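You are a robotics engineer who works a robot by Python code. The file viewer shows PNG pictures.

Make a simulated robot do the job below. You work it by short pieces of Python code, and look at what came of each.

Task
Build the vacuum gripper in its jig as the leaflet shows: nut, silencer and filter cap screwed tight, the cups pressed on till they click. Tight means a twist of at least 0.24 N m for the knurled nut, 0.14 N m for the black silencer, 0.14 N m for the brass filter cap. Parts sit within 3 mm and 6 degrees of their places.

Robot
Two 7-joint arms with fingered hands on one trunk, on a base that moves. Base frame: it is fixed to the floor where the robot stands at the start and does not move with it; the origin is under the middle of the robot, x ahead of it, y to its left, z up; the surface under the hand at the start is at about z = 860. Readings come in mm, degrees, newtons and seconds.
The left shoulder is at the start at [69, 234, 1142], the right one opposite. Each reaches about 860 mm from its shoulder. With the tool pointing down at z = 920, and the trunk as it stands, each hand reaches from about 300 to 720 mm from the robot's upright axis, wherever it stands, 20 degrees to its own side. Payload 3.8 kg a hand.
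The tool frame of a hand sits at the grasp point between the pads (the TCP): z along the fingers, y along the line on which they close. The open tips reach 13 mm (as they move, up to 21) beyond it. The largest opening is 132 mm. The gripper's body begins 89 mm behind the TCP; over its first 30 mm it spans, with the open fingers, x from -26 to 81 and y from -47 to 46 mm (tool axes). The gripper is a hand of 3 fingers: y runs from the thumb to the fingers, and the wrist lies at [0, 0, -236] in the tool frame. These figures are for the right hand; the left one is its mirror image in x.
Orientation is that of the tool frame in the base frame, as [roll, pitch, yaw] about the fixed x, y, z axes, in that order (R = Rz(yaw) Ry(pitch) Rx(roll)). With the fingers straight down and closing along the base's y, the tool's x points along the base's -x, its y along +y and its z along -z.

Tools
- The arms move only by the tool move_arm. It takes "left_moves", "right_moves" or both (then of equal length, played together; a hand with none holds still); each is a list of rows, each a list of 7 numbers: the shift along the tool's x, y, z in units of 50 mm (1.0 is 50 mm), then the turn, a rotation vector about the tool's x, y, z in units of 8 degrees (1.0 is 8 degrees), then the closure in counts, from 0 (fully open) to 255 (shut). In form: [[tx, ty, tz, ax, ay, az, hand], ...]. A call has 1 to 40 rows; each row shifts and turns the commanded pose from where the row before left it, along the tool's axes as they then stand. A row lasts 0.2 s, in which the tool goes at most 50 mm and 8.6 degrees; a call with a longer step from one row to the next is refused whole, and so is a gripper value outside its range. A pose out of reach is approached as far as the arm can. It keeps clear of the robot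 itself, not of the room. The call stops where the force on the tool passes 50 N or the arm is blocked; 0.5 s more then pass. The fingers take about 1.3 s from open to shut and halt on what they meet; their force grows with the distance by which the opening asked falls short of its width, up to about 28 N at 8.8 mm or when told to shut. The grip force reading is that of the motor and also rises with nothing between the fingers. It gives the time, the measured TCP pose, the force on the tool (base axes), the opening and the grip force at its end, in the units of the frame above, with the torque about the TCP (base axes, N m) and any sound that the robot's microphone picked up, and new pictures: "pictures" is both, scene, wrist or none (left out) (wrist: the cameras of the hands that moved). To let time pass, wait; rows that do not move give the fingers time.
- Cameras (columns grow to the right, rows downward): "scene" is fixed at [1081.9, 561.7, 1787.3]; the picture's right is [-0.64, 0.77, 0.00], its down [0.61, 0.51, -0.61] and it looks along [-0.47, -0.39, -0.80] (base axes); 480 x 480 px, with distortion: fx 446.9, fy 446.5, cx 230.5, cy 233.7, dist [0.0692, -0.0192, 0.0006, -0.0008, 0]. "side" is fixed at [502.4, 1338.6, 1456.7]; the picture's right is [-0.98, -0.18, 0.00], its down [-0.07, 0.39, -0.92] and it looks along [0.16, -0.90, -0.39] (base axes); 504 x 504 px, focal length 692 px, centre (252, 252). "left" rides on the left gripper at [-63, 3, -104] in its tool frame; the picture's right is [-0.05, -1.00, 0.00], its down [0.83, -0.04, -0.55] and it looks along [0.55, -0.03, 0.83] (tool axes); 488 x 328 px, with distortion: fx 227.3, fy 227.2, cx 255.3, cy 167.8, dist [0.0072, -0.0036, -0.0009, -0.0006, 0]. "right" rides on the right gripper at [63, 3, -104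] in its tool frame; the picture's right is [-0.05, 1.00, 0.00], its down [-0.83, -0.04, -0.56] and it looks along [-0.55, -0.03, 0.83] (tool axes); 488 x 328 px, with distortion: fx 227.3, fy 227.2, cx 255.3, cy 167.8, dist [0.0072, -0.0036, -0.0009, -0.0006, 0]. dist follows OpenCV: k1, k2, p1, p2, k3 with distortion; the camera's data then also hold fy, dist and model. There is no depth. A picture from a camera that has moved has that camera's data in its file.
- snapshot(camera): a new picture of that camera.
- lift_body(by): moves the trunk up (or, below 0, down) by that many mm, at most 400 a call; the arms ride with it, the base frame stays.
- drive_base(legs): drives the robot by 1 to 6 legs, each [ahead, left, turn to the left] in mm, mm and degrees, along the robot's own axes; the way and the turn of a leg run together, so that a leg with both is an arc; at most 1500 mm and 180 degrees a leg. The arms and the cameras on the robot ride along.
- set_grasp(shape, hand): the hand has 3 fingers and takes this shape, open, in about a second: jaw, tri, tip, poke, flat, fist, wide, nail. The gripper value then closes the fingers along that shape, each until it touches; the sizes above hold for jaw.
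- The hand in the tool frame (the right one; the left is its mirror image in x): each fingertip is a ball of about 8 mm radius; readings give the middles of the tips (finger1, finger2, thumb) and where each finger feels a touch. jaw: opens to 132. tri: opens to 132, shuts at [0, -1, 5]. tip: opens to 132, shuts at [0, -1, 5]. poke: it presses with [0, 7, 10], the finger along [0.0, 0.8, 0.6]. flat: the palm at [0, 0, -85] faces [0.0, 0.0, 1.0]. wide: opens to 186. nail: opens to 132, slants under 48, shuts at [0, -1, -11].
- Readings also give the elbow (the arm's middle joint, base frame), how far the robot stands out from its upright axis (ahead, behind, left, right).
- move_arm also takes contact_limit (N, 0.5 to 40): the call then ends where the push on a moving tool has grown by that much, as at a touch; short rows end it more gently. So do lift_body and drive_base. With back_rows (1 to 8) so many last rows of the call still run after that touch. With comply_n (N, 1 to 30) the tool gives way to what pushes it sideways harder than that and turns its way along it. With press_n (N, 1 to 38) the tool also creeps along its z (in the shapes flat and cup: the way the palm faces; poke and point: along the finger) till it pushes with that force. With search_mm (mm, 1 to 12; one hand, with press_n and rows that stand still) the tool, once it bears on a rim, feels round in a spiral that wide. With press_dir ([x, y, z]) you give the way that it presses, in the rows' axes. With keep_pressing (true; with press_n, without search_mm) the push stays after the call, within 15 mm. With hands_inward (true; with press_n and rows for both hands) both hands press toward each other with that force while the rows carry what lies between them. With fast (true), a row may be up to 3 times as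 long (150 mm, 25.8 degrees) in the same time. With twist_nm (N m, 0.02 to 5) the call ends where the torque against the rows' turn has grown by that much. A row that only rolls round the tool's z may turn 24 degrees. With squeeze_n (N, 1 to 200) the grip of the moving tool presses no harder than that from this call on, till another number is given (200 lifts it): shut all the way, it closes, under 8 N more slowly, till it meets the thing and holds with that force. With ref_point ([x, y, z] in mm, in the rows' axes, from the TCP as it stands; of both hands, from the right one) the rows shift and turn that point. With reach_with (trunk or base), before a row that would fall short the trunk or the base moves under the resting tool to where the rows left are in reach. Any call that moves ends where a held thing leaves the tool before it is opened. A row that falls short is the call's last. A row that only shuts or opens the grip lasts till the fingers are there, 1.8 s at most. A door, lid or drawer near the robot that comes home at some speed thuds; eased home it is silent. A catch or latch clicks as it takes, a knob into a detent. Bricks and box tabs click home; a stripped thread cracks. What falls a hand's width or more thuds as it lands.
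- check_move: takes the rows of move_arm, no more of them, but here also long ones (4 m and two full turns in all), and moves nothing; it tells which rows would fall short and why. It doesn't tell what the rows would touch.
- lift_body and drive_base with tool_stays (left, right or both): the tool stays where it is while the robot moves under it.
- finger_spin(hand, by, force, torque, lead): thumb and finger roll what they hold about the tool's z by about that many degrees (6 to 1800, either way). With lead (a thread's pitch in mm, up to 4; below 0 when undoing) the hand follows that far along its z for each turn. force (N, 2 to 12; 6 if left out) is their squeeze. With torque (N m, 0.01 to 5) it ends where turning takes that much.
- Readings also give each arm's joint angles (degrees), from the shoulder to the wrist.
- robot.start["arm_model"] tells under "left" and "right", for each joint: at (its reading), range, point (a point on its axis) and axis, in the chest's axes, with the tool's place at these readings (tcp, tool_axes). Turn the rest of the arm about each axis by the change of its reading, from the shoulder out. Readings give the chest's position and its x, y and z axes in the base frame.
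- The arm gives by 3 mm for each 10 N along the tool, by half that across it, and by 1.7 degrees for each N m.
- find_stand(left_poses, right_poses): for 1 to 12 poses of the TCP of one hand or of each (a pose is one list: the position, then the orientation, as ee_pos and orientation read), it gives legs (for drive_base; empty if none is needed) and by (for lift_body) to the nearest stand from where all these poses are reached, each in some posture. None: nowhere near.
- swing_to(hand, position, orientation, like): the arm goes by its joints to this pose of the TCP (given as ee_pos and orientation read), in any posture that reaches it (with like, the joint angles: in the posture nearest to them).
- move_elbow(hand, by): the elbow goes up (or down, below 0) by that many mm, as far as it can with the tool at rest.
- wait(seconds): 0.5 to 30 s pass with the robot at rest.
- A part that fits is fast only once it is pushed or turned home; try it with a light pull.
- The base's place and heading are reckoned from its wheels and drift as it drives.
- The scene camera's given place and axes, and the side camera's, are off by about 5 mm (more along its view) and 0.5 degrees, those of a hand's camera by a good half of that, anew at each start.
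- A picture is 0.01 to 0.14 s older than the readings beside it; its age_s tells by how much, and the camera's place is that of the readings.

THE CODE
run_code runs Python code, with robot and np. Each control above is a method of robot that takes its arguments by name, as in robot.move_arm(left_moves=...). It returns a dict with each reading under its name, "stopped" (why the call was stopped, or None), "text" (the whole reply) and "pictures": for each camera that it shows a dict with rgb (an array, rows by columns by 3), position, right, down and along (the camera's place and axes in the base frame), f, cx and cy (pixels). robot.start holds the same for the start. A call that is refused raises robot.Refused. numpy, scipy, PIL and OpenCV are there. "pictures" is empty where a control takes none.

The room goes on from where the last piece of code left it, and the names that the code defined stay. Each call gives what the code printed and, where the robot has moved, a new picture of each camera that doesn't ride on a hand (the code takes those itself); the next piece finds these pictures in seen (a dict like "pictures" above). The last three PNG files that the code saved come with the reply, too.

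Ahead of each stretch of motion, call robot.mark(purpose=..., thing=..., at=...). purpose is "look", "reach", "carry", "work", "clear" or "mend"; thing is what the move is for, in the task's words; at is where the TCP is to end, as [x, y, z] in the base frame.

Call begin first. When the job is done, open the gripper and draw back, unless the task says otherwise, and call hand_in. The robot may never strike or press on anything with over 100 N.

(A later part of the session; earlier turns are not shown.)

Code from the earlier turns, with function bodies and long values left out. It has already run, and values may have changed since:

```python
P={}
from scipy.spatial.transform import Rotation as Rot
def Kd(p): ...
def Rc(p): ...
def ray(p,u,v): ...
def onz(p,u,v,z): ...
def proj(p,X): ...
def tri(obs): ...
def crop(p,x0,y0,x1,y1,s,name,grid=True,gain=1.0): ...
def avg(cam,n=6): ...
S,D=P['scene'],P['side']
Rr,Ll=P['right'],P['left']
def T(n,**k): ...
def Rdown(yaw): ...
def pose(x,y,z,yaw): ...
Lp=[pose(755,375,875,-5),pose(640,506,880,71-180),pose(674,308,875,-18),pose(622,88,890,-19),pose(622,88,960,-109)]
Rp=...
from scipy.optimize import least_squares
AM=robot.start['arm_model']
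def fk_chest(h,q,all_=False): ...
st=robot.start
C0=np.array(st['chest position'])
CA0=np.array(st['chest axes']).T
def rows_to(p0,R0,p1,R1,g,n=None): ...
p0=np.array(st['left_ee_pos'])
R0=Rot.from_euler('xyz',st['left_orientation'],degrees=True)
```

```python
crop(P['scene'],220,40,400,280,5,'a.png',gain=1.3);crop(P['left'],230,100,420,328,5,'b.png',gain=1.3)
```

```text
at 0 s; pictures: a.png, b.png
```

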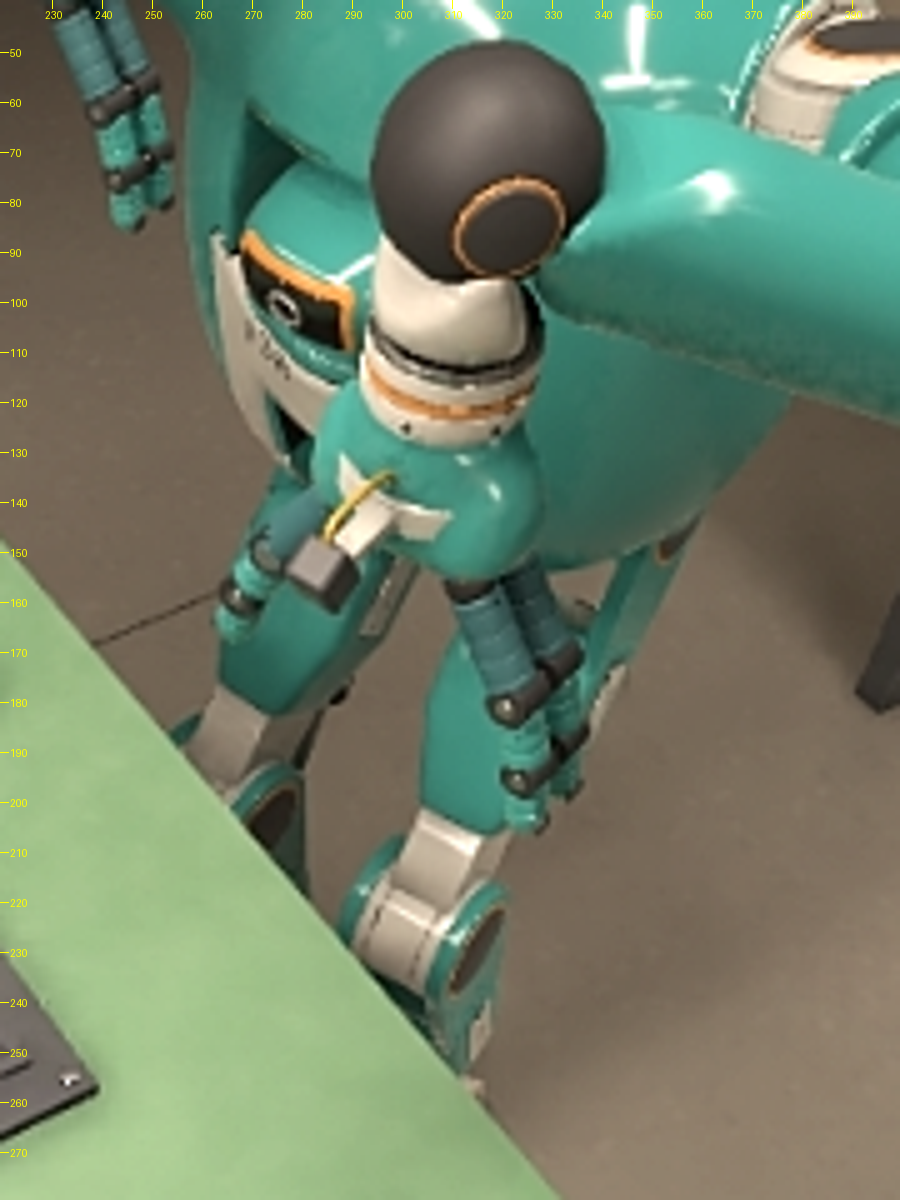

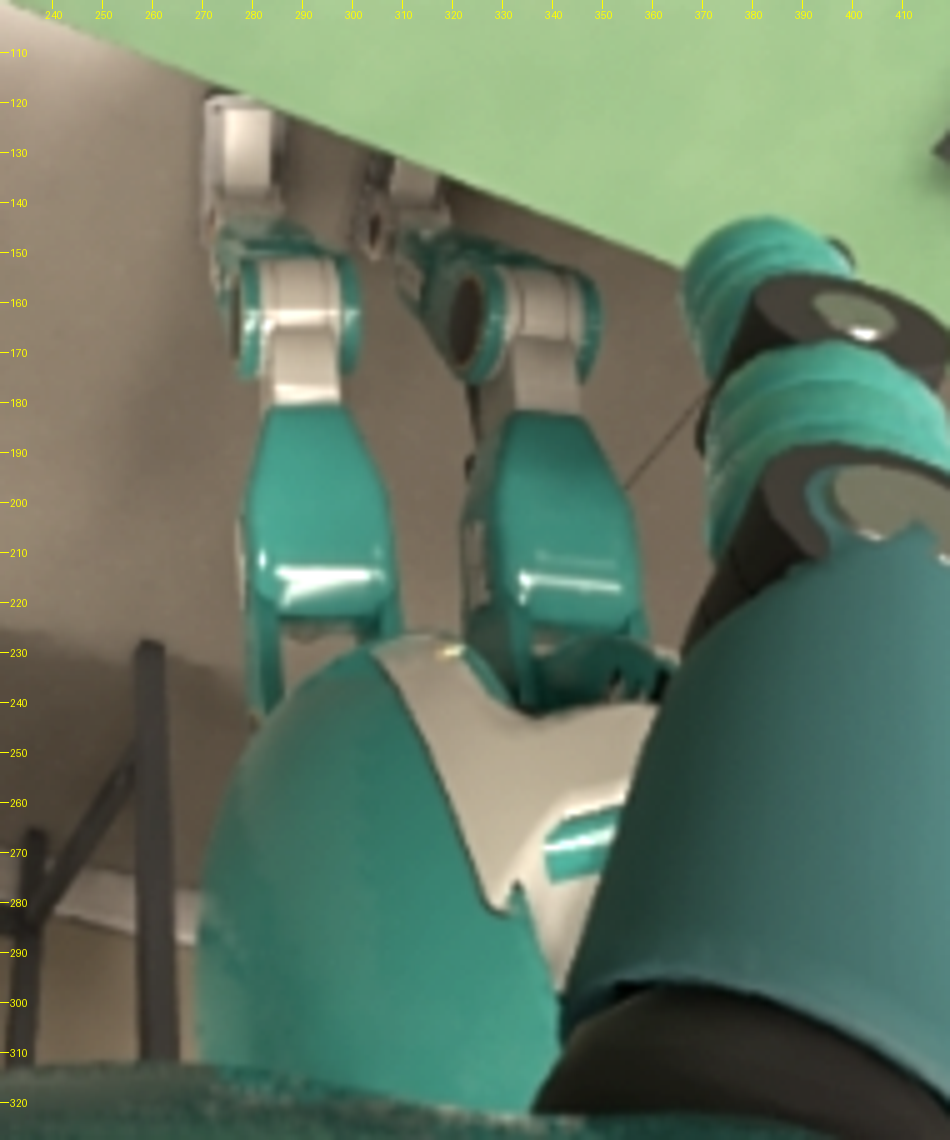

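```python
T('belly',S=(275,120),L=(356,268));T('knee L',S=(299,224),L=(289,162));T('thigh L',S=(311,205),L=(290,181))
o,r=ray(Ll,315,227)
for z in [760,800,860,900]: print(o+r*(z-o[2])/r[2])
def ik(h,p,R,base,q0=None,wq=0.02,qref=None,dz=0):
    bx,by,bh=base; Rb=Rot.from_euler('z',bh,degrees=True).as_matrix()
    Cp=np.array([bx,by,dz])+Rb@(C0-np.array([-1.4,-1,0])); Ca=Rb@CA0
    pc=Ca.T@(np.array(p,float)-Cp); Rc_=Ca.T@R.as_matrix()
    rg=np.array(AM[h]['range']); q0=np.clip(np.array(q0,float),rg[:,0]+2.1,rg[:,1]-2.1)
    qr=q0 if qref is None else np.array(qref)
    def f(q):
        t,Rt=fk_chest(h,q)
        return np.r_[t-pc,np.degrees(Rot.from_matrix(Rt.T@Rc_).as_rotvec())*4,wq*(q-qr)]
    s=least_squares(f,q0,bounds=(rg[:,0]+2,rg[:,1]-2))
    el=Cp+Ca@fk_chest(h,s.x,True)[2][3]
    return s.x,np.linalg.norm(s.fun[:6]),el
U=np.array([np.cos(np.radians(-19.4)),np.sin(np.radians(-19.4)),0]);V=np.array([-U[1],U[0],0])
qL=st['left_joint angles'];qR=st['right_joint angles']
for (u,v,hd) in [(170,270,-30),(175,290,-35),(180,250,-25)]:
    b=u*U+v*V; base=(b[0],b[1],hd); print('base',base)
    for n,p,yaw in [('yel',(755,375,875),175),('yel',(755,375,875),-5),('red',(640,506,880),71),('red',(640,506,880),-109),('blk',(992,189,880),150),('blk',(992,189,880),-30),('jig',(622,88,890),71),('jig',(622,88,890),-109),('jig',(622,88,890),-19),('jig',(622,88,890),161)]:
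        best=min([ik('left',p,Rdown(yaw),base,[90,50,-50,70,-70,90,j7]) for j7 in (-100,0,100)],key=lambda a:a[1]); print('L',n,yaw,best[0].round(0),round(best[1],1),best[2].round(0))
    for n,p,yaw in [('d2',(442,-89,905),161),('cup4',(584,-401,910),161),('cup1',(660,-176,910),161),('sp4',(451,-381,910),161),('jig',(712,57,990),161),('jig',(532,119,990),161)]:
        best=ik('right',p,Rdown(yaw),base,[90,50,-50,70,100,-90,0]); print('R',n,yaw,best[0].round(0),round(best[1],1),best[2].round(0))
```

```text
belly [ 337.07  109.98 1086.73] [26.79, 26.79]
knee L [153.79 118.68 543.55] [11.49, 11.49]
thigh L [113.77 123.17 611.97] [4.85, 4.85]
[ 46.74  57.57 760.  ]
[ 90.9  75.2 800. ]
[157.13 101.65 860.  ]
[201.28 119.28 900.  ]
base (np.float64(250.03135745969206), np.float64(198.20272522562271), -30)
L yel 175 [ 72. 111. -66. 128. -83.  67. -28.] 0.0 [ 618.  616. 1223.]
L yel -5 [ 71. 111. -66. 128. -83.  67. 152.] 0.0 [ 618.  616. 1223.]
L red 71 [  57.  145.  -81.  142.  -75.   41. -160.] 5.4 [ 475.  615. 1337.]
L red -109 [ 58. 145. -81. 142. -75.  41.  20.] 5.4 [ 475.  615. 1337.]
L blk 150 [ 94.  55. -65.  48. -93.  90. -77.] 0.0 [ 753.  369. 1120.]
L blk -30 [ 94.  55. -65.  48. -93.  90. 103.] 0.0 [ 753.  369. 1120.]
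L jig 71 [ 92.  52. -63. 125. -94.  95. -78.] 0.0 [ 751.  356. 1101.]
L jig -109 [ 90.  52. -62. 125. -94.  97. 102.] 0.0 [ 751.  356. 1095.]
L jig -19 [  91.   52.  -63.  125.  -94.   95. -168.] 0.0 [ 751.  356. 1101.]
L jig 161 [ 90.  51. -62. 125. -94.  97.  12.] 0.0 [ 750.  356. 1094.]
R d2 161 [  70.   54.  -38.  142.   88. -113.   -5.] 0.2 [ 302. -327. 1026.]
R cup4 161 [ 88.  67. -58.  73.  87. -94. -75.] 0.0 [ 290. -349. 1126.]
R cup1 161 [ 96.  48. -62.  88.  86. -96. -41.] 0.0 [ 389. -298. 1115.]
R sp4 161 [ 73.  92. -51. 104.  96. -87. -69.] 0.0 [ 153. -361. 1161.]
R jig 161 [ 114.   19.  -63.   73.   90. -101.  -22.] 0.0 [ 499. -145. 1167.]
R jig 161 [ 113.   23.  -60.  115.   99. -101.   16.] 0.0 [ 489. -171. 1165.]
base (np.float64(261.3906933871041), np.float64(215.4063727251562), -35)
L yel 175 [ 73. 118. -72. 133. -84.  63. -25.] 0.0 [ 636.  615. 1244.]
L yel -5 [ 73. 118. -71. 133. -83.  63. 155.] 0.0 [ 636.  615. 1244.]
L red 71 [  65.  145.  -90.  142.  -77.   46. -158.] 27.5 [ 511.  626. 1322.]
L red -109 [ 64. 145. -90. 142. -77.  46.  22.] 27.6 [ 511.  626. 1322.]
L blk 150 [ 89.  64. -62.  60. -93.  90. -70.] 0.0 [ 777.  397. 1119.]
L blk -30 [ 89.  64. -62.  60. -92.  90. 110.] 0.0 [ 777.  397. 1120.]
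L jig 71 [ 90.  54. -62. 127. -93.  95. -72.] 0.0 [ 776.  343. 1100.]
L jig -109 [ 89.  54. -61. 127. -94.  97. 108.] 0.0 [ 775.  343. 1094.]
L jig -19 [  90.   54.  -62.  127.  -93.   95. -162.] 0.0 [ 776.  343. 1100.]
L jig 161 [ 89.  54. -61. 127. -94.  97.  18.] 0.0 [ 775.  343. 1093.]
R d2 161 [ 84.  63. -55. 140.  90. -98. -11.] 0.0 [ 267. -328. 1101.]
R cup4 161 [ 93.  60. -60.  65.  86. -94. -81.] 0.0 [ 297. -321. 1126.]
R cup1 161 [ 98.  44. -63.  84.  85. -96. -46.] 0.0 [ 379. -275. 1117.]
R sp4 161 [ 76.  84. -52.  98.  92. -91. -73.] 0.0 [ 155. -340. 1142.]
R jig 161 [ 115.   16.  -63.   71.   90. -101.  -25.] 0.0 [ 487. -131. 1169.]
R jig 161 [ 113.   22.  -60.  115.   99. -101.   13.] 0.0 [ 471. -167. 1165.]
base (np.float64(252.82036140149398), np.float64(176.01666074783367), -25)
L yel 175 [ 70. 106. -62. 125. -84.  71. -31.] 0.0 [ 605.  616. 1206.]
L yel -5 [ 71. 106. -62. 125. -84.  71. 149.] 0.0 [ 605.  616. 1206.]
L red 71 [  80.  140.  -91.  141.  -83.   55. -157.] 0.0 [ 436.  649. 1282.]
L red -109 [ 77. 140. -90. 141. -82.  54.  23.] 0.0 [ 439.  645. 1288.]
L blk 150 [ 97.  49. -67.  41. -93.  89. -82.] 0.0 [ 740.  350. 1121.]
L blk -30 [ 97.  49. -67.  41. -93.  89.  98.] 0.0 [ 740.  350. 1121.]
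L jig 71 [ 91.  49. -62. 124. -94.  97. -80.] 0.0 [ 738.  362. 1092.]
L jig -109 [ 91.  49. -63. 124. -94.  97. 100.] 0.0 [ 738.  362. 1094.]
L jig -19 [ 160.   29. -145.  123.  -39.   25.  157.] 0.1 [ 595.  233. 1386.]
L jig 161 [ 91.  49. -63. 124. -94.  97.  10.] 0.0 [ 738.  362. 1093.]
R d2 161 [  71.   54.  -38.  142.   91. -113.    1.] 19.4 [ 350. -343. 1028.]
R cup4 161 [ 82.  77. -54.  85.  90. -93. -69.] 0.0 [ 286. -383. 1131.]
R cup1 161 [ 93.  54. -60.  97.  87. -97. -34.] 0.0 [ 405. -329. 1113.]
R sp4 161 [ 72. 103. -57. 112. 100. -79. -66.] 0.0 [ 157. -378. 1199.]
R jig 161 [ 113.   23.  -62.   79.   91. -102.  -15.] 0.0 [ 524. -167. 1164.]
R jig 161 [ 113.   24.  -60.  117.  100. -101.   23.] 0.0 [ 522. -174. 1167.]
at 0 s; pictures: none, as the robot has not moved
```

```python
def ony(p,u,v,y):
    o,r=ray(p,u,v); return o+r*(y-o[1])/r[1]
print('cam window',ony(S,277,101,0)); print('white lower',ony(S,281,122,0)); print('right lobe bottom',[ony(S,276,132,y) for y in (-50,-70,-90)])
print('L: white edge mid', ony(Ll,350,240,0), ony(Ll,355,265,0),'lobe',[ony(Ll,315,227,y) for y in (50,70,90)])
print('L side silhouettes',[ (ray(Ll,*uv)[0]+ray(Ll,*uv)[1]*(z-1239.2)/ray(Ll,*uv)[1][2]).round(0) for uv in [(300,232),(285,242),(275,258)] for z in (820,860)])
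```

```text
cam window [ 211.51    0.   1033.62]
white lower [178.94   0.   943.04]
right lobe bottom [array([121.71, -50.  , 842.64]), array([ 90.32, -70.  , 811.76]), array([ 58.93, -90.  , 780.87])]
L: white edge mid [108.68   0.   855.53] [ 84.56   0.   910.53] lobe [array([ 27.79,  50.  , 742.83]), array([ 77.88,  70.  , 788.21]), array([127.96,  90.  , 833.58])]
L side silhouettes [array([ 91., 121., 820.]), array([137., 135., 860.]), array([ 47., 157., 820.]), array([ 97., 167., 860.]), array([-29., 178., 820.]), array([ 29., 186., 860.])]
at 0 s; pictures: none, as the robot has not moved
```

```python
def Rt(yaw,tilt=0): return Rdown(yaw)*Rot.from_euler('y',tilt,degrees=True)
for (u,v,hd) in [(135,265,-27),(135,285,-25)]:
    b=u*U+v*V; base=(b[0],b[1],hd); print('base',base)
    for n,p,yaw,t in [('yel',(755,375,875),175,0),('red',(640,506,880),-109,0),('red',(640,506,960),-109,0),('blk',(992,189,880),150,0),('blk',(992,189,880),150,-15),('blk',(992,189,940),150,-15),('jig',(622,88,890),71,-15),('jig',(622,88,980),71,-15),('jig',(622,88,980),-109,0),('jig',(622,88,980),161,0)]:
        best=min([ik('left',p,Rt(yaw,t),base,[90,50,-50,70,-70,90,j7]) for j7 in (-100,0,100)],key=lambda a:a[1]); print('L',n,yaw,t,best[0].round(0),round(best[1],1),best[2].round(0))
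    for n,p,yaw in [('d2',(442,-89,905),161),('cup4',(584,-401,910),161),('cup4',(584,-401,980),161),('cup1',(660,-176,910),161),('sp4',(451,-381,910),161),('jig',(712,57,990),161),('jig',(532,119,990),161),('jig',(643,149,990),161)]:
        best=ik('right',p,Rdown(yaw),base,[90,50,-50,70,100,-90,0]); print('R',n,yaw,best[0].round(0),round(best[1],1),best[2].round(0))
print(Rt(150,-15).apply([0,0,1]))
```

```text
base (np.float64(215.3577587721075), np.float64(205.11225155181432), -27)
L yel 175 0 [ 70. 101. -59. 118. -85.  75. -31.] 0.0 [ 602.  621. 1186.]
L red -109 0 [ 76. 134. -85. 137. -81.  56.  28.] 0.0 [ 448.  667. 1280.]
L red -109 0 [ 87. 141. -77. 136. -70.  72.  22.] 0.0 [ 407.  675. 1277.]
L blk 150 0 [103.  36. -77.  11. -86.  86. -96.] 10.1 [ 694.  285. 1126.]
L blk 150 -15 [ 91.  56. -62.  54. -99.  76. -75.] 0.0 [ 708.  409. 1110.]
L blk 150 -15 [ 97.  58. -61.  54. -98.  82. -75.] 0.0 [ 709.  408. 1139.]
L jig 71 -15 [ 82.  57. -54. 122. -96.  84. -92.] 0.0 [ 700.  436. 1075.]
L jig 71 -15 [ 92.  59. -49. 121. -84.  91. -90.] 0.0 [ 707.  426. 1126.]
L jig -109 0 [101.  51. -57. 114. -83. 103.  94.] 0.0 [ 709.  366. 1147.]
L jig 161 0 [101.  51. -57. 114. -83. 103.   4.] 0.0 [ 709.  366. 1148.]
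R d2 161 [ 83.  66. -54. 138.  90. -97.  -8.] 0.0 [ 282. -339. 1105.]
R cup4 161 [ 90.  66. -59.  66.  87. -94. -78.] 0.0 [ 293. -336. 1128.]
R cup4 161 [  96.   67.  -57.   64.   88. -102.  -79.] 0.0 [ 299. -333. 1158.]
R cup1 161 [ 96.  48. -62.  81.  85. -96. -45.] 0.0 [ 382. -281. 1118.]
R sp4 161 [ 73.  90. -51.  99.  95. -87. -70.] 0.0 [ 153. -359. 1158.]
R jig 161 [ 115.   19.  -64.   65.   89. -101.  -27.] 0.0 [ 482. -125. 1169.]
R jig 161 [ 111.   26.  -60.  111.   97. -102.   12.] 0.0 [ 468. -166. 1161.]
R jig 161 [ 116.   14.  -63.   80.   92. -101.   -7.] 0.0 [ 488. -100. 1168.]
base (np.float64(222.00098140978156), np.float64(223.9767047107663), -25)
L yel 175 0 [ 71.  94. -56. 117. -87.  80. -27.] 0.0 [ 617.  635. 1164.]
L red -109 0 [ 76. 130. -80. 139. -83.  58.  34.] 0.0 [ 464.  692. 1271.]
L red -109 0 [ 93. 135. -78. 138. -72.  76.  30.] 0.0 [ 426.  706. 1260.]
L blk 150 0 [105.  33. -79.  11. -84.  85. -94.] 15.5 [ 690.  299. 1127.]
L blk 150 -15 [  94.   50.  -64.   51. -100.   76.  -74.] 0.0 [ 709.  410. 1111.]
L blk 150 -15 [100.  52. -63.  51. -98.  81. -75.] 0.0 [ 710.  409. 1141.]
L jig 71 -15 [ 85.  51. -57. 118. -97.  84. -91.] 0.0 [ 703.  435. 1073.]
L jig 71 -15 [ 95.  53. -51. 117. -85.  91. -90.] 0.0 [ 709.  425. 1125.]
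L jig -109 0 [103.  45. -59. 110. -84. 102.  94.] 0.0 [ 707.  367. 1150.]
L jig 161 0 [104.  45. -59. 110. -84. 102.   4.] 0.0 [ 707.  367. 1151.]
R d2 161 [ 80.  73. -51. 140.  91. -95. -11.] 0.0 [ 269. -331. 1115.]
R cup4 161 [ 87.  70. -57.  66.  88. -93. -80.] 0.0 [ 296. -323. 1130.]
R cup4 161 [  94.   71.  -56.   64.   88. -101.  -81.] 0.0 [ 302. -320. 1159.]
R cup1 161 [ 94.  53. -61.  84.  86. -96. -45.] 0.0 [ 380. -277. 1117.]
R sp4 161 [ 71.  95. -53.  98.  98. -84. -73.] 0.0 [ 156. -339. 1172.]
R jig 161 [ 112.   25.  -63.   72.   90. -102.  -25.] 0.0 [ 489. -133. 1165.]
R jig 161 [ 109.   31.  -59.  116.   98. -102.   13.] 0.0 [ 474. -166. 1159.]
R jig 161 [ 113.   20.  -62.   86.   92. -102.   -5.] 0.0 [ 498. -105. 1164.]
[ 0.22 -0.13 -0.97]
at 0 s; pictures: none, as the robot has not moved
```

```python
ST={}
def upd(r):
    global ST
    ST=r; return r
def show(r,hs=('left','right')):
    print('stopped:',r.get('stopped'),'| clock',r.get('clock'))
    for h in hs:
        print(h,'pos',r.get(h+'_ee_pos'),'ori',r.get(h+'_orientation'),'F',r.get(h+'_ft_force'),'M',r.get(h+'_moment'),'w',r.get(h+'_gripper_width'),'g',r.get(h+'_grip_force'))
        print('   tips',r.get(h+'_fingertips'),'q',r.get(h+'_joint angles'))
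    known={'stopped','text','clock','pictures','trunk travel left (down, up)','robot x, y, heading','stands out','chest position','chest axes'}|{h+'_'+k for h in('left','right') for k in ['ee_pos','orientation','ft_force','moment','gripper_width','grip_force','shape','fingertips','joint angles','elbow']}
    ex={k:v for k,v in r.items() if k not in known}
    if ex: print('   extra',ex)
th=np.radians(-27); d=np.array([215.4+1.4,205.1+1.0]); c,s=np.cos(-th/2),np.sin(-th/2)
al=np.array([[c,-s],[s,c]])@d/(np.sin(th/2)/(th/2)); print(al)
robot.mark(purpose='reach',thing='jig and parts on the table',at=[796,210,1134])
r=upd(robot.drive_base(legs=[[float(al[0]),float(al[1]),-27.0]])); print(r['text'])
```

```text
[164.21 253.35]
clock: 3.2
left_ee_pos: [792.6, 205.9, 1134.1]
left_orientation: [-180.0, 0.0, 153.2]
left_ft_force: [0.4, 0.5, -0.9]
left_moment: [0.01, 0.01, 0.01]
left_gripper_width: 132.1
left_grip_force: 0.1
left_shape: jaw
left_fingertips: [[-11.5, 73.5, 4.5], [11.5, 73.4, 5.3], [0.1, -74.6, 4.2]]
left_joint angles: [118.2, 71.1, -64.2, 83.8, -73.9, 112.7, -45.8]
left_elbow: [675.3, 451.3, 1247.4]
right_ee_pos: [412.6, -31.8, 1107.5]
right_orientation: [180.0, 0.0, 153.1]
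right_ft_force: [0.4, 0.7, -0.1]
right_moment: [0.02, 0.03, 0.03]
right_gripper_width: 132.1
right_grip_force: 0.1
right_shape: jaw
right_fingertips: [[12.5, 73.7, 5.6], [-12.3, 73.5, 5.5], [-0.1, -75.5, 3.6]]
right_joint angles: [119.9, 63.5, -49.0, 130.5, 127.7, -103.1, 12.7]
right_elbow: [319.0, -303.0, 1256.7]
trunk travel left (down, up): [-425.0, 57.0]
robot x, y, heading: [211.1, 198.3, -27.1]
stands out: [601.0, 280.0, 505.0, 473.0]
chest position: [234.1, 189.7, 1128.3]
chest axes: [[0.8384, -0.4238, -0.3427], [0.451, 0.8925, -0.0003], [0.306, -0.1543, 0.9395]]
at 3 s; pictures: scene, side
```

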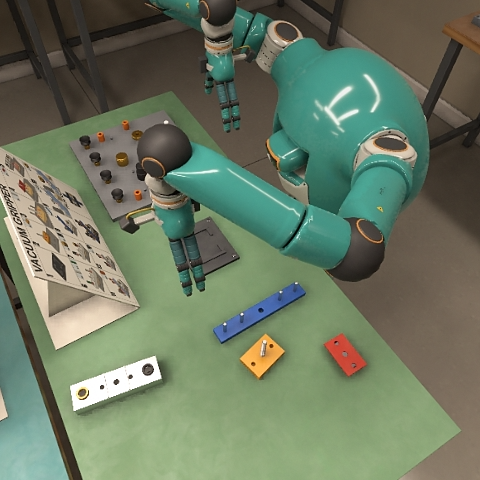

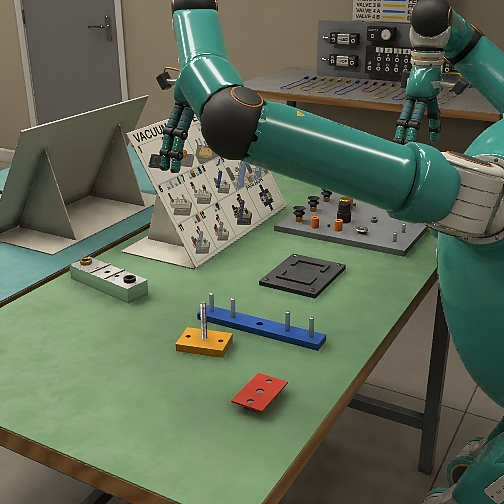

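```python
import pickle
VIEWS={}
def view(cam,name,n=5):
    p=avg(cam,n)
    if cam in('left','right'):
        p['tcp']=np.array(ST[cam+'_ee_pos']);p['ori']=np.array(ST[cam+'_orientation']);p['tips']=np.array(ST[cam+'_fingertips'])
    p['cam']=cam; VIEWS[name]=p; return p
def full(p,name,s=2,gain=1.0): return crop(p,0,0,p['rgb'].shape[1],p['rgb'].shape[0],s,name,gain=gain)
l1=view('left','l1');r1=view('right','r1')
full(l1,'a.png',3);full(r1,'b.png',3,1.2)
```

```text
at 3 s; pictures: a.png, b.png
```

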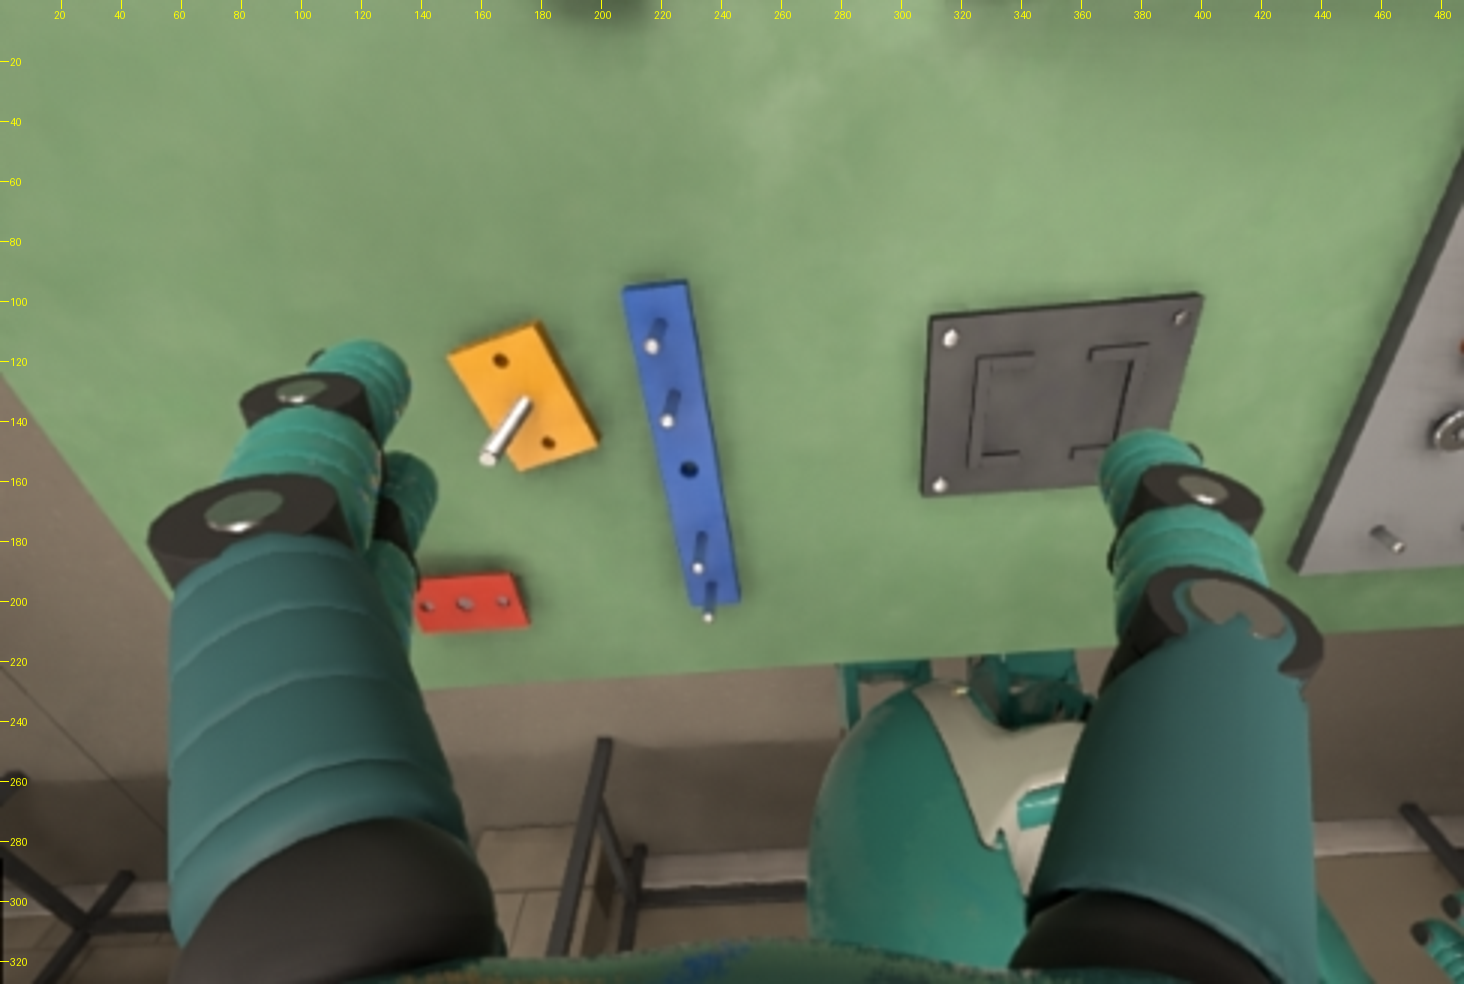

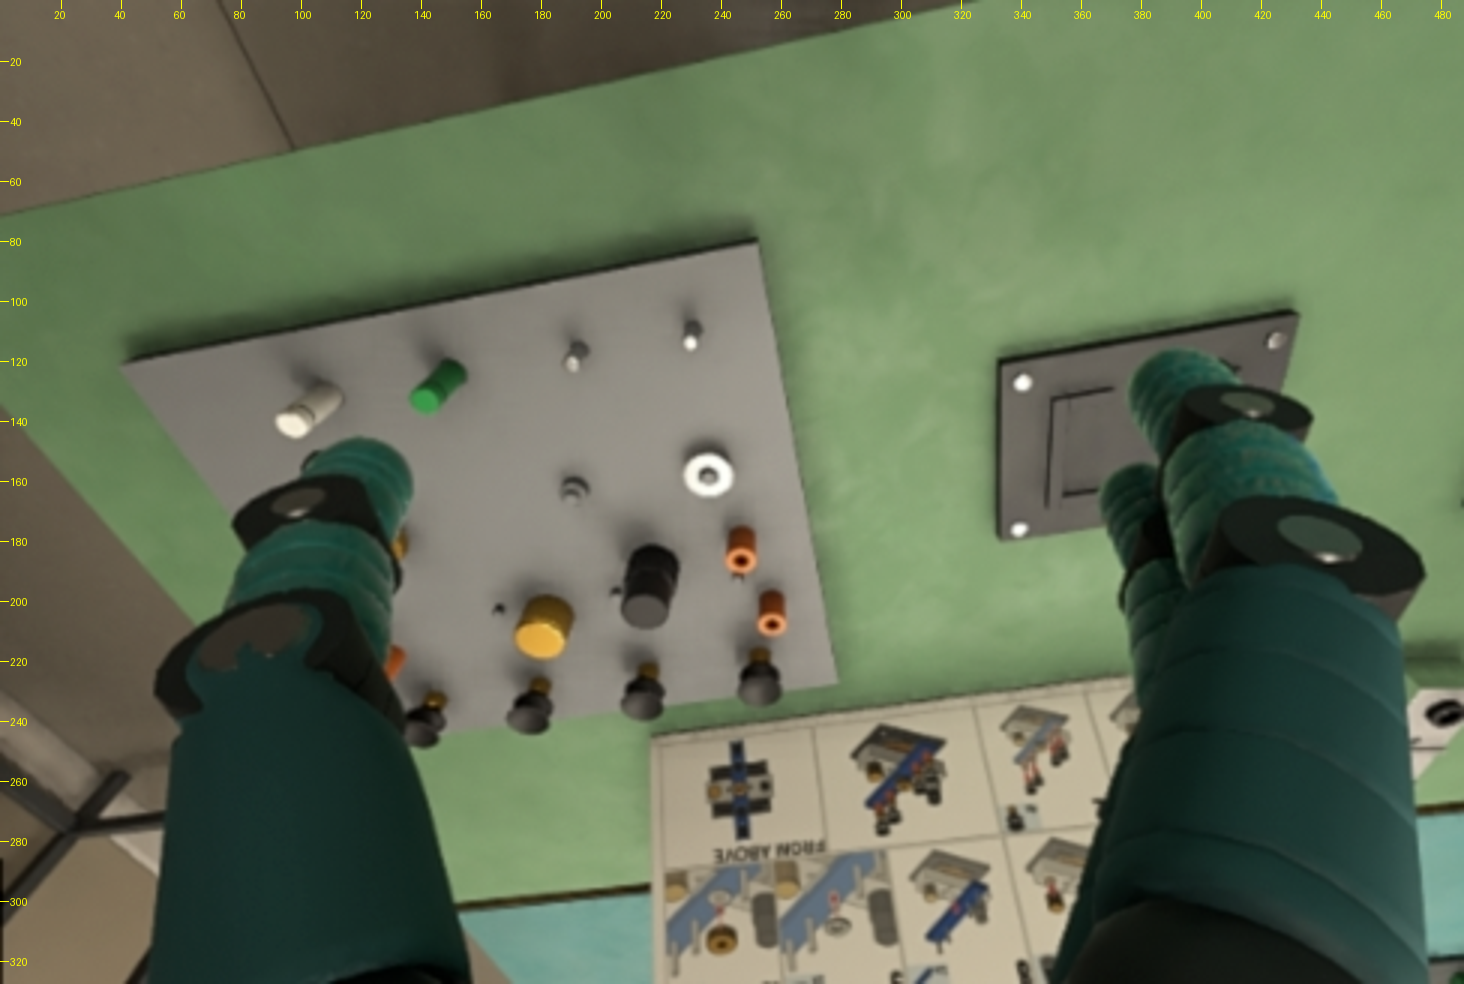

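```python
from scipy.spatial.transform import Slerp
from scipy.interpolate import CubicSpline
# leaflet plane from the side camera
def leaf_pts(x):
    u0,v0,W,H,lean,hd=x
    a=np.radians(hd);Uu=np.array([np.cos(a),np.sin(a),0]);Vv=np.array([-Uu[1],Uu[0],0]);up=Uu*np.sin(np.radians(lean))+np.array([0,0,np.cos(np.radians(lean))])
    BL=np.array([u0,v0,866.]); return np.array([BL,BL-Vv*W,BL+up*H,BL+up*H-Vv*W])
def f(x):
    X=leaf_pts(x); return np.r_[(proj(D,X)-[[195,268],[286,204],[126.5,133],[234,96]]).ravel(),(proj(S,X[:2])-[[138,307],[76,189]]).ravel()]
s=least_squares(f,[844,87,410,310,25,-19]);print(s.x,s.fun); LF=leaf_pts(s.x); print(LF, LF@U, LF@V)
def cur(h): return np.array(ST[h+'_ee_pos'],float),Rot.from_euler('xyz',ST[h+'_orientation'],degrees=True)
def path(h,wps,g=None,step=42,astep=7.5,n=None,ease=True,start=None,rad=35):
    """wps: list of (pos,Rot or None). corners are rounded; returns rows"""
    p0,R0=cur(h) if start is None else start
    Ps=[p0];Rs=[R0]
    for p,R in wps: Ps.append(np.array(p,float));Rs.append(Rs[-1] if R is None else R)
    seg=[max(np.linalg.norm(Ps[i+1]-Ps[i])/step,np.degrees((Rs[i].inv()*Rs[i+1]).magnitude())/astep,1e-3) for i in range(len(Ps)-1)]
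    t=np.r_[0,np.cumsum(seg)]; L=t[-1]
    sl=Slerp(t,Rot.concatenate(Rs)); Pa=np.array(Ps)
    def lin(s): return np.array([np.interp(s,t,Pa[:,k]) for k in range(3)])
    def pos(s):
        for i in range(1,len(t)-1):
            w=min(rad/step,seg[i-1]*.5,seg[i]*.5)
            if abs(s-t[i])<w:
                a=(s-t[i]+w)/(2*w); return (1-a)**2*lin(t[i]-w)+2*a*(1-a)*Pa[i]+a*a*lin(t[i]+w)
        return lin(s)
    if n is None: n=int(np.ceil(L+(1.0 if ease and L>1 else 0)))
    w=np.ones(n)
    if ease and n>=3: w[0]=w[-1]=.5
    ss=np.minimum(np.cumsum(w)/w.sum()*L,L)
    g0=GR[h]; g=g0 if g is None else g
    rows=[];pp,Rp=p0,R0
    for i,s_ in enumerate(ss):
        p=pos(s_);R=sl(s_)
        rows.append([float(x) for x in np.r_[Rp.inv().apply(p-pp)/50,np.degrees((Rp.inv()*R).as_rotvec())/8]]+[float(g)])
        pp,Rp=p,R
    return rows
GR={'left':0,'right':0}
def mv(h,rows,quiet=False,**k):
    k.setdefault('pictures','none')
    r=upd(robot.move_arm(**{h+'_moves':rows},**k)); GR[h]=rows[-1][6]
    if not quiet: show(r,(h,))
    return r
def chk(h,rows):
    t=robot.check_move(**{h+'_moves':rows})['text']; print(len(rows),'rows:',t); return t.startswith('every row')
up=(LF[2]-LF[0])/np.linalg.norm(LF[2]-LF[0]); nrm=np.cross(up,V);nrm*=np.sign(nrm[2]); print(nrm)
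Rlook=Rt(160.6,28); print(Rlook.apply([0,0,1]),Rlook.apply([-.55,-.03,.83]))
```

```text
[843.69  86.62 427.52 306.56  30.67 -18.79] [ 1.09 -0.21  2.22  2.76 -0.14 -0.75  0.18  0.93 -0.19  1.19 -2.41  1.52]
[[ 843.69   86.62  866.  ]
 [ 706.01 -318.12  866.  ]
 [ 991.73   36.27 1129.67]
 [ 854.05 -368.48 1129.67]] [767.01 771.59 923.38 927.96] [361.95 -65.55 363.62 -63.88]
[-0.81  0.29  0.51]
[-0.44  0.16 -0.88] [ 0.08 -0.06 -0.99]
at 3 s; pictures: none, as the robot has not moved
```

```python
def uvz(u,v,z): return u*U+v*V+np.array([0,0,z])
def touv(p): p=np.array(p); return np.array([p@U,p@V,p[2]]) if p.ndim==1 else np.c_[p@U,p@V,p[:,2]]
Rlook=Rt(160.6,-26)
def tcp_for_cam(c,R,h='right'): return c-R.apply([63 if h=='right' else -63,3,-104])
pA=tcp_for_cam(uvz(625,245,1135),Rlook);pB=tcp_for_cam(uvz(625,60,1135),Rlook);print(pA,pB,touv(pA))
rows=path('right',[(pA,Rlook)])
if chk('right',rows):
    robot.mark(purpose='look',thing='leaflet',at=pA.tolist())
    mv('right',rows); rA=view('right','rA'); full({'rgb':rA['rgb'][::-1,::-1]},'a.png',3,1.2)
```

```text
[ 766.31  -13.29 1069.14] [ 704.86 -187.79 1069.14] [ 727.21  242.   1069.14]
10 rows: every row is in reach
right fingertips at the last pose, as now bent (base frame): [[782.0, 59.0, 1059.0], [802.0, 52.0, 1070.0], [742.0, -85.0, 1065.0]]
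stopped: None | clock 5.6
right pos [765.6, -12.8, 1068.0] ori [-179.8, 25.8, 160.6] F [0.1, 0.7, 0.2] M [0.0, -0.01, 0.02] w 132.1 g 0.0
   tips [[12.5, 73.7, 5.6], [-12.3, 73.5, 5.5], [-0.1, -75.5, 3.6]] q [122.2, 31.1, -70.1, 77.5, 79.1, -89.0, -24.3]
   extra {"right joints allow a turn about the tool's z of": [200.0, -140.0]}
at 6 s; pictures: scene, side, a.png
```

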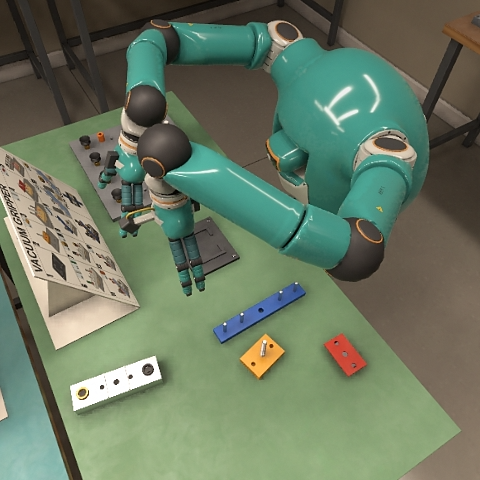

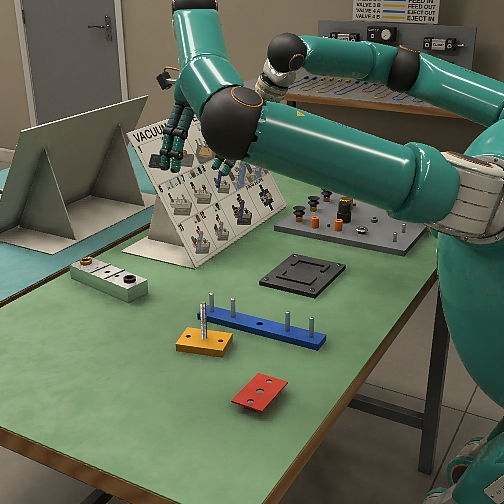

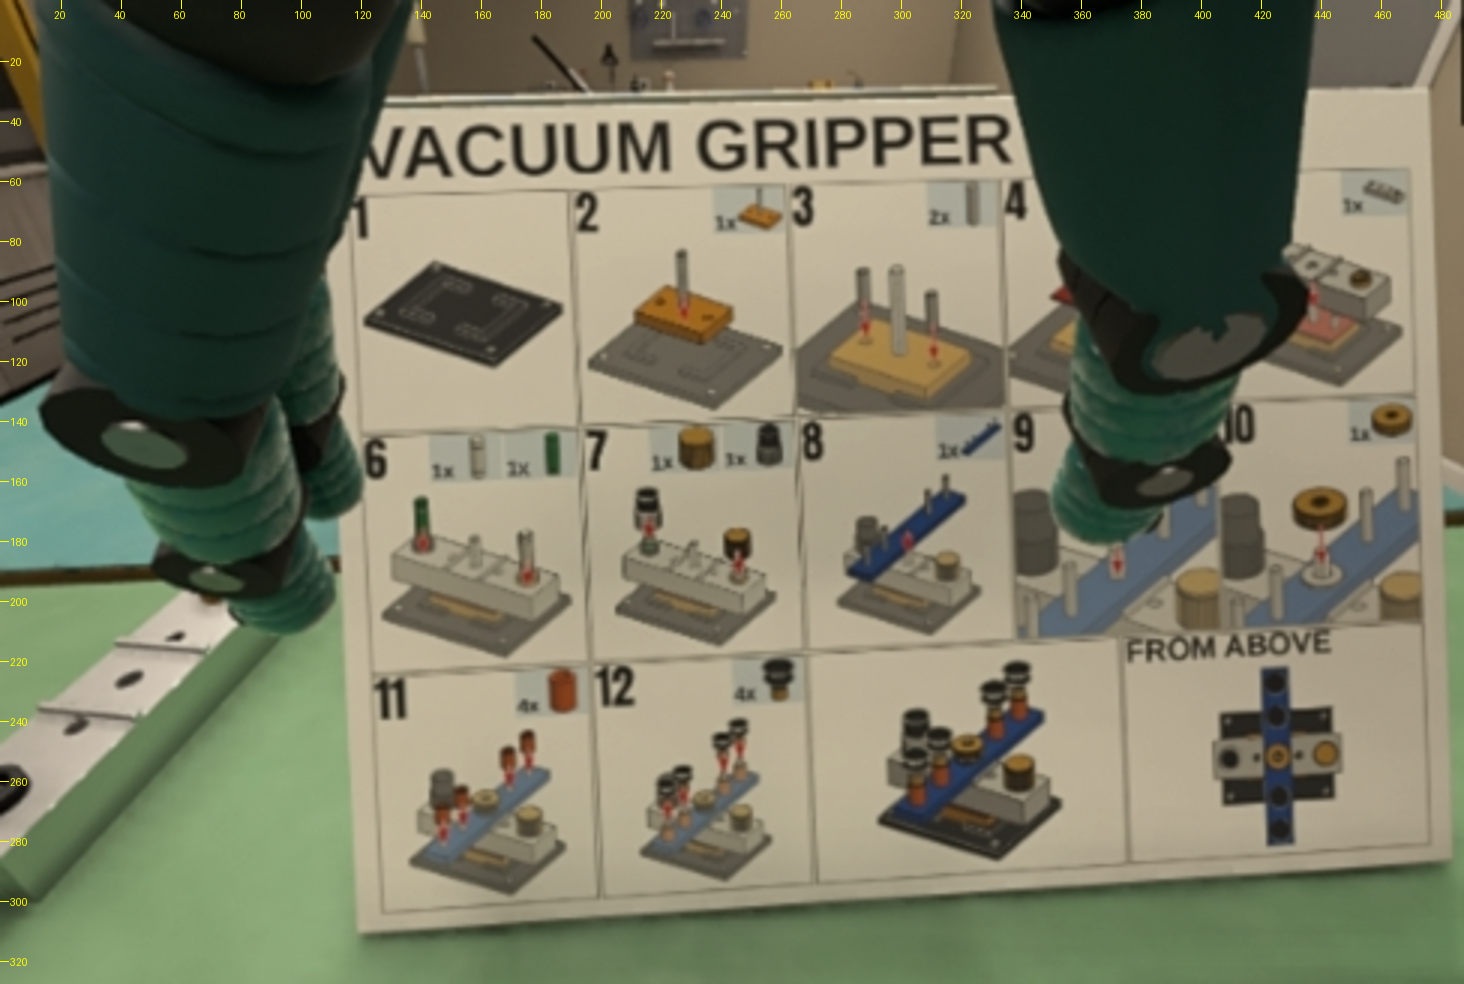

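```python
rA=view('right','rA',12); fl=rA['rgb'][::-1,::-1]
crop(fl,115,55,345,225,6,'a.png',gain=1.25,grid=False);crop(fl,265,125,485,295,6,'b.png',gain=1.25,grid=False);crop(fl,0,180,130,310,7,'c.png',gain=1.2,grid=False)
```

```text
at 6 s; pictures: a.png, b.png, c.png
```

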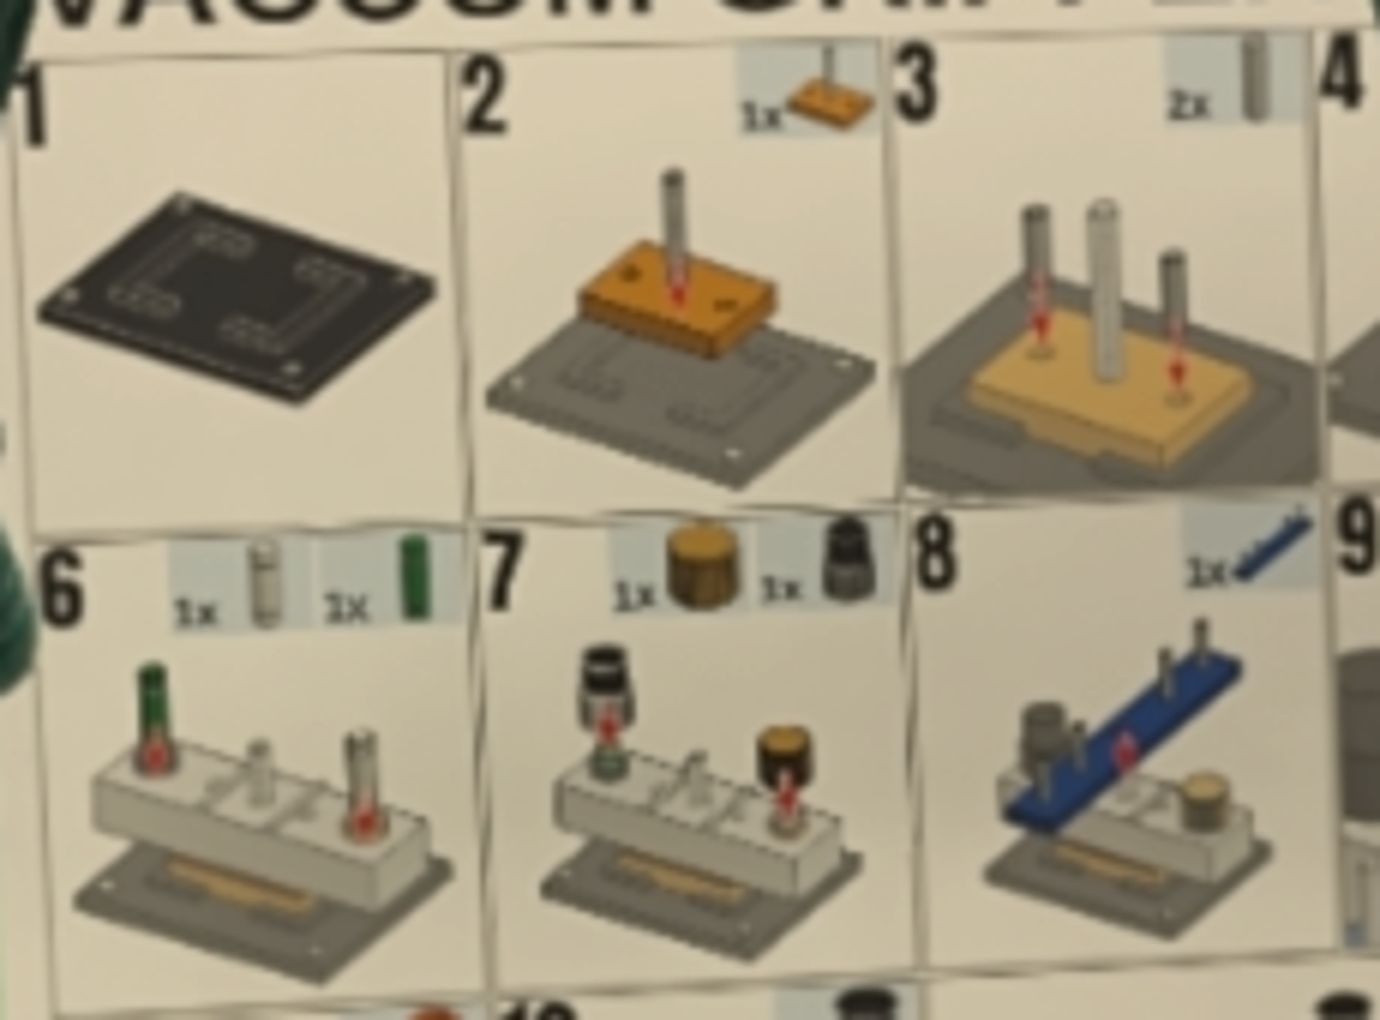

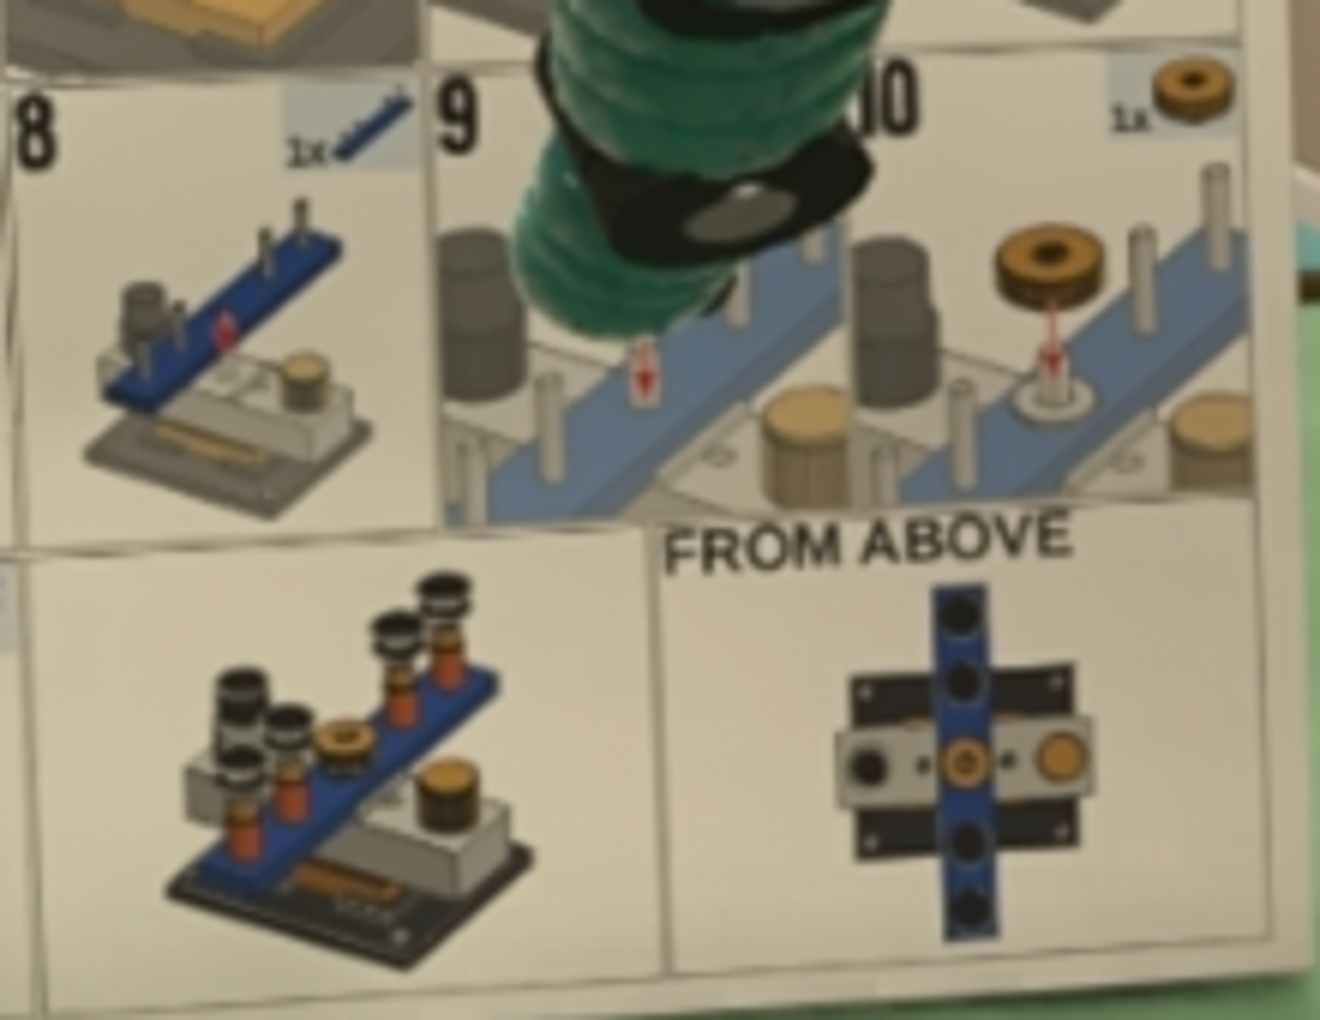

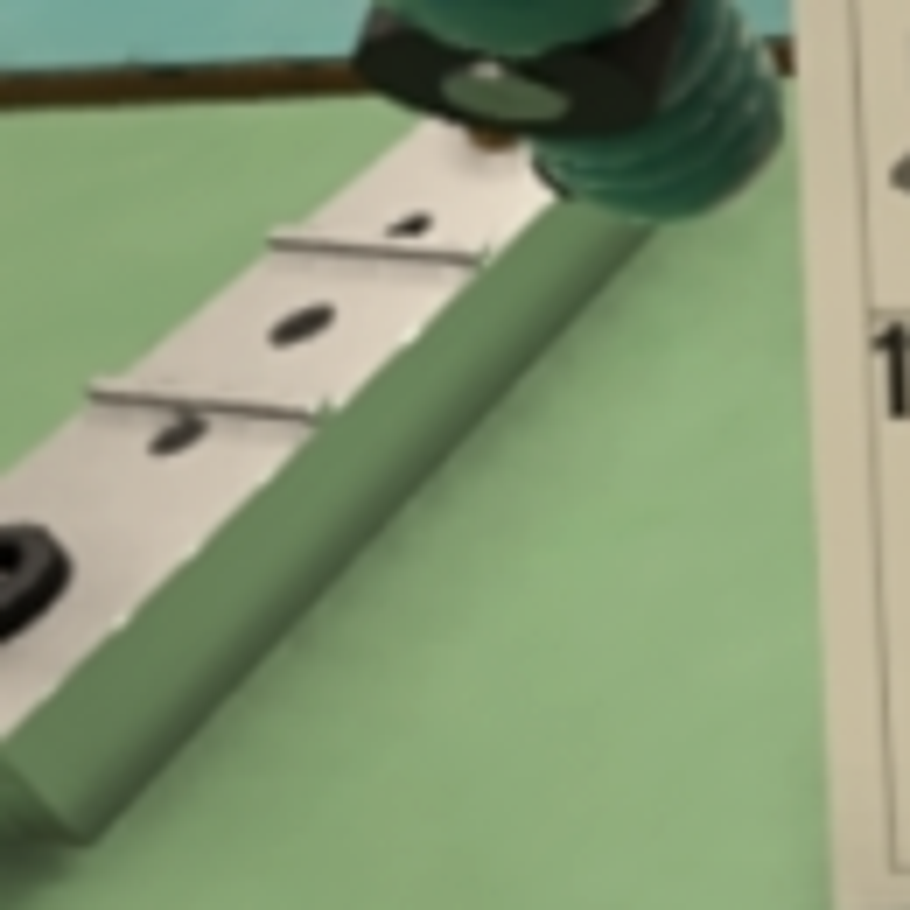

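```python
for n,uv in [('stud',(173,133)),('h1',(166.2,119.5)),('h2',(182,147))]: print(n,onz(l1,*uv,874))
for n,uv in [('d2',(229.3,113.7)),('d1',(190,120.7))]: print(n,onz(r1,*uv,902))
pL=np.array([753,372,975.]);RL=Rdown(175)
pR=np.array([440,-92,975.]);RR=Rdown(226)
rl=path('left',[(pL,RL)],g=80,n=12);rr=path('right',[(pR,RR)],g=190,n=12)
print(robot.check_move(left_moves=rl,right_moves=rr)['text'])
print(np.abs(np.array(rr)).max(0))
```

```text
stud [751.24 381.56 874.  ]
h1 [776.56 377.48 874.  ]
h2 [721.54 382.88 874.  ]
d2 [437.19 -89.43 902.  ]
d1 [ 417.86 -144.07  902.  ]
every row is in reach
left fingertips at the last pose, as now bent (base frame): [[771.0, 445.0, 970.0], [747.0, 447.0, 970.0], [746.0, 298.0, 971.0]]
right fingertips at the last pose, as now bent (base frame): [[379.0, -50.0, 968.0], [395.0, -32.0, 969.0], [494.0, -145.0, 970.0]]
[  0.63   0.3    0.13   0.17   0.26   0.73 190.  ]
at 6 s; pictures: scene, side
```

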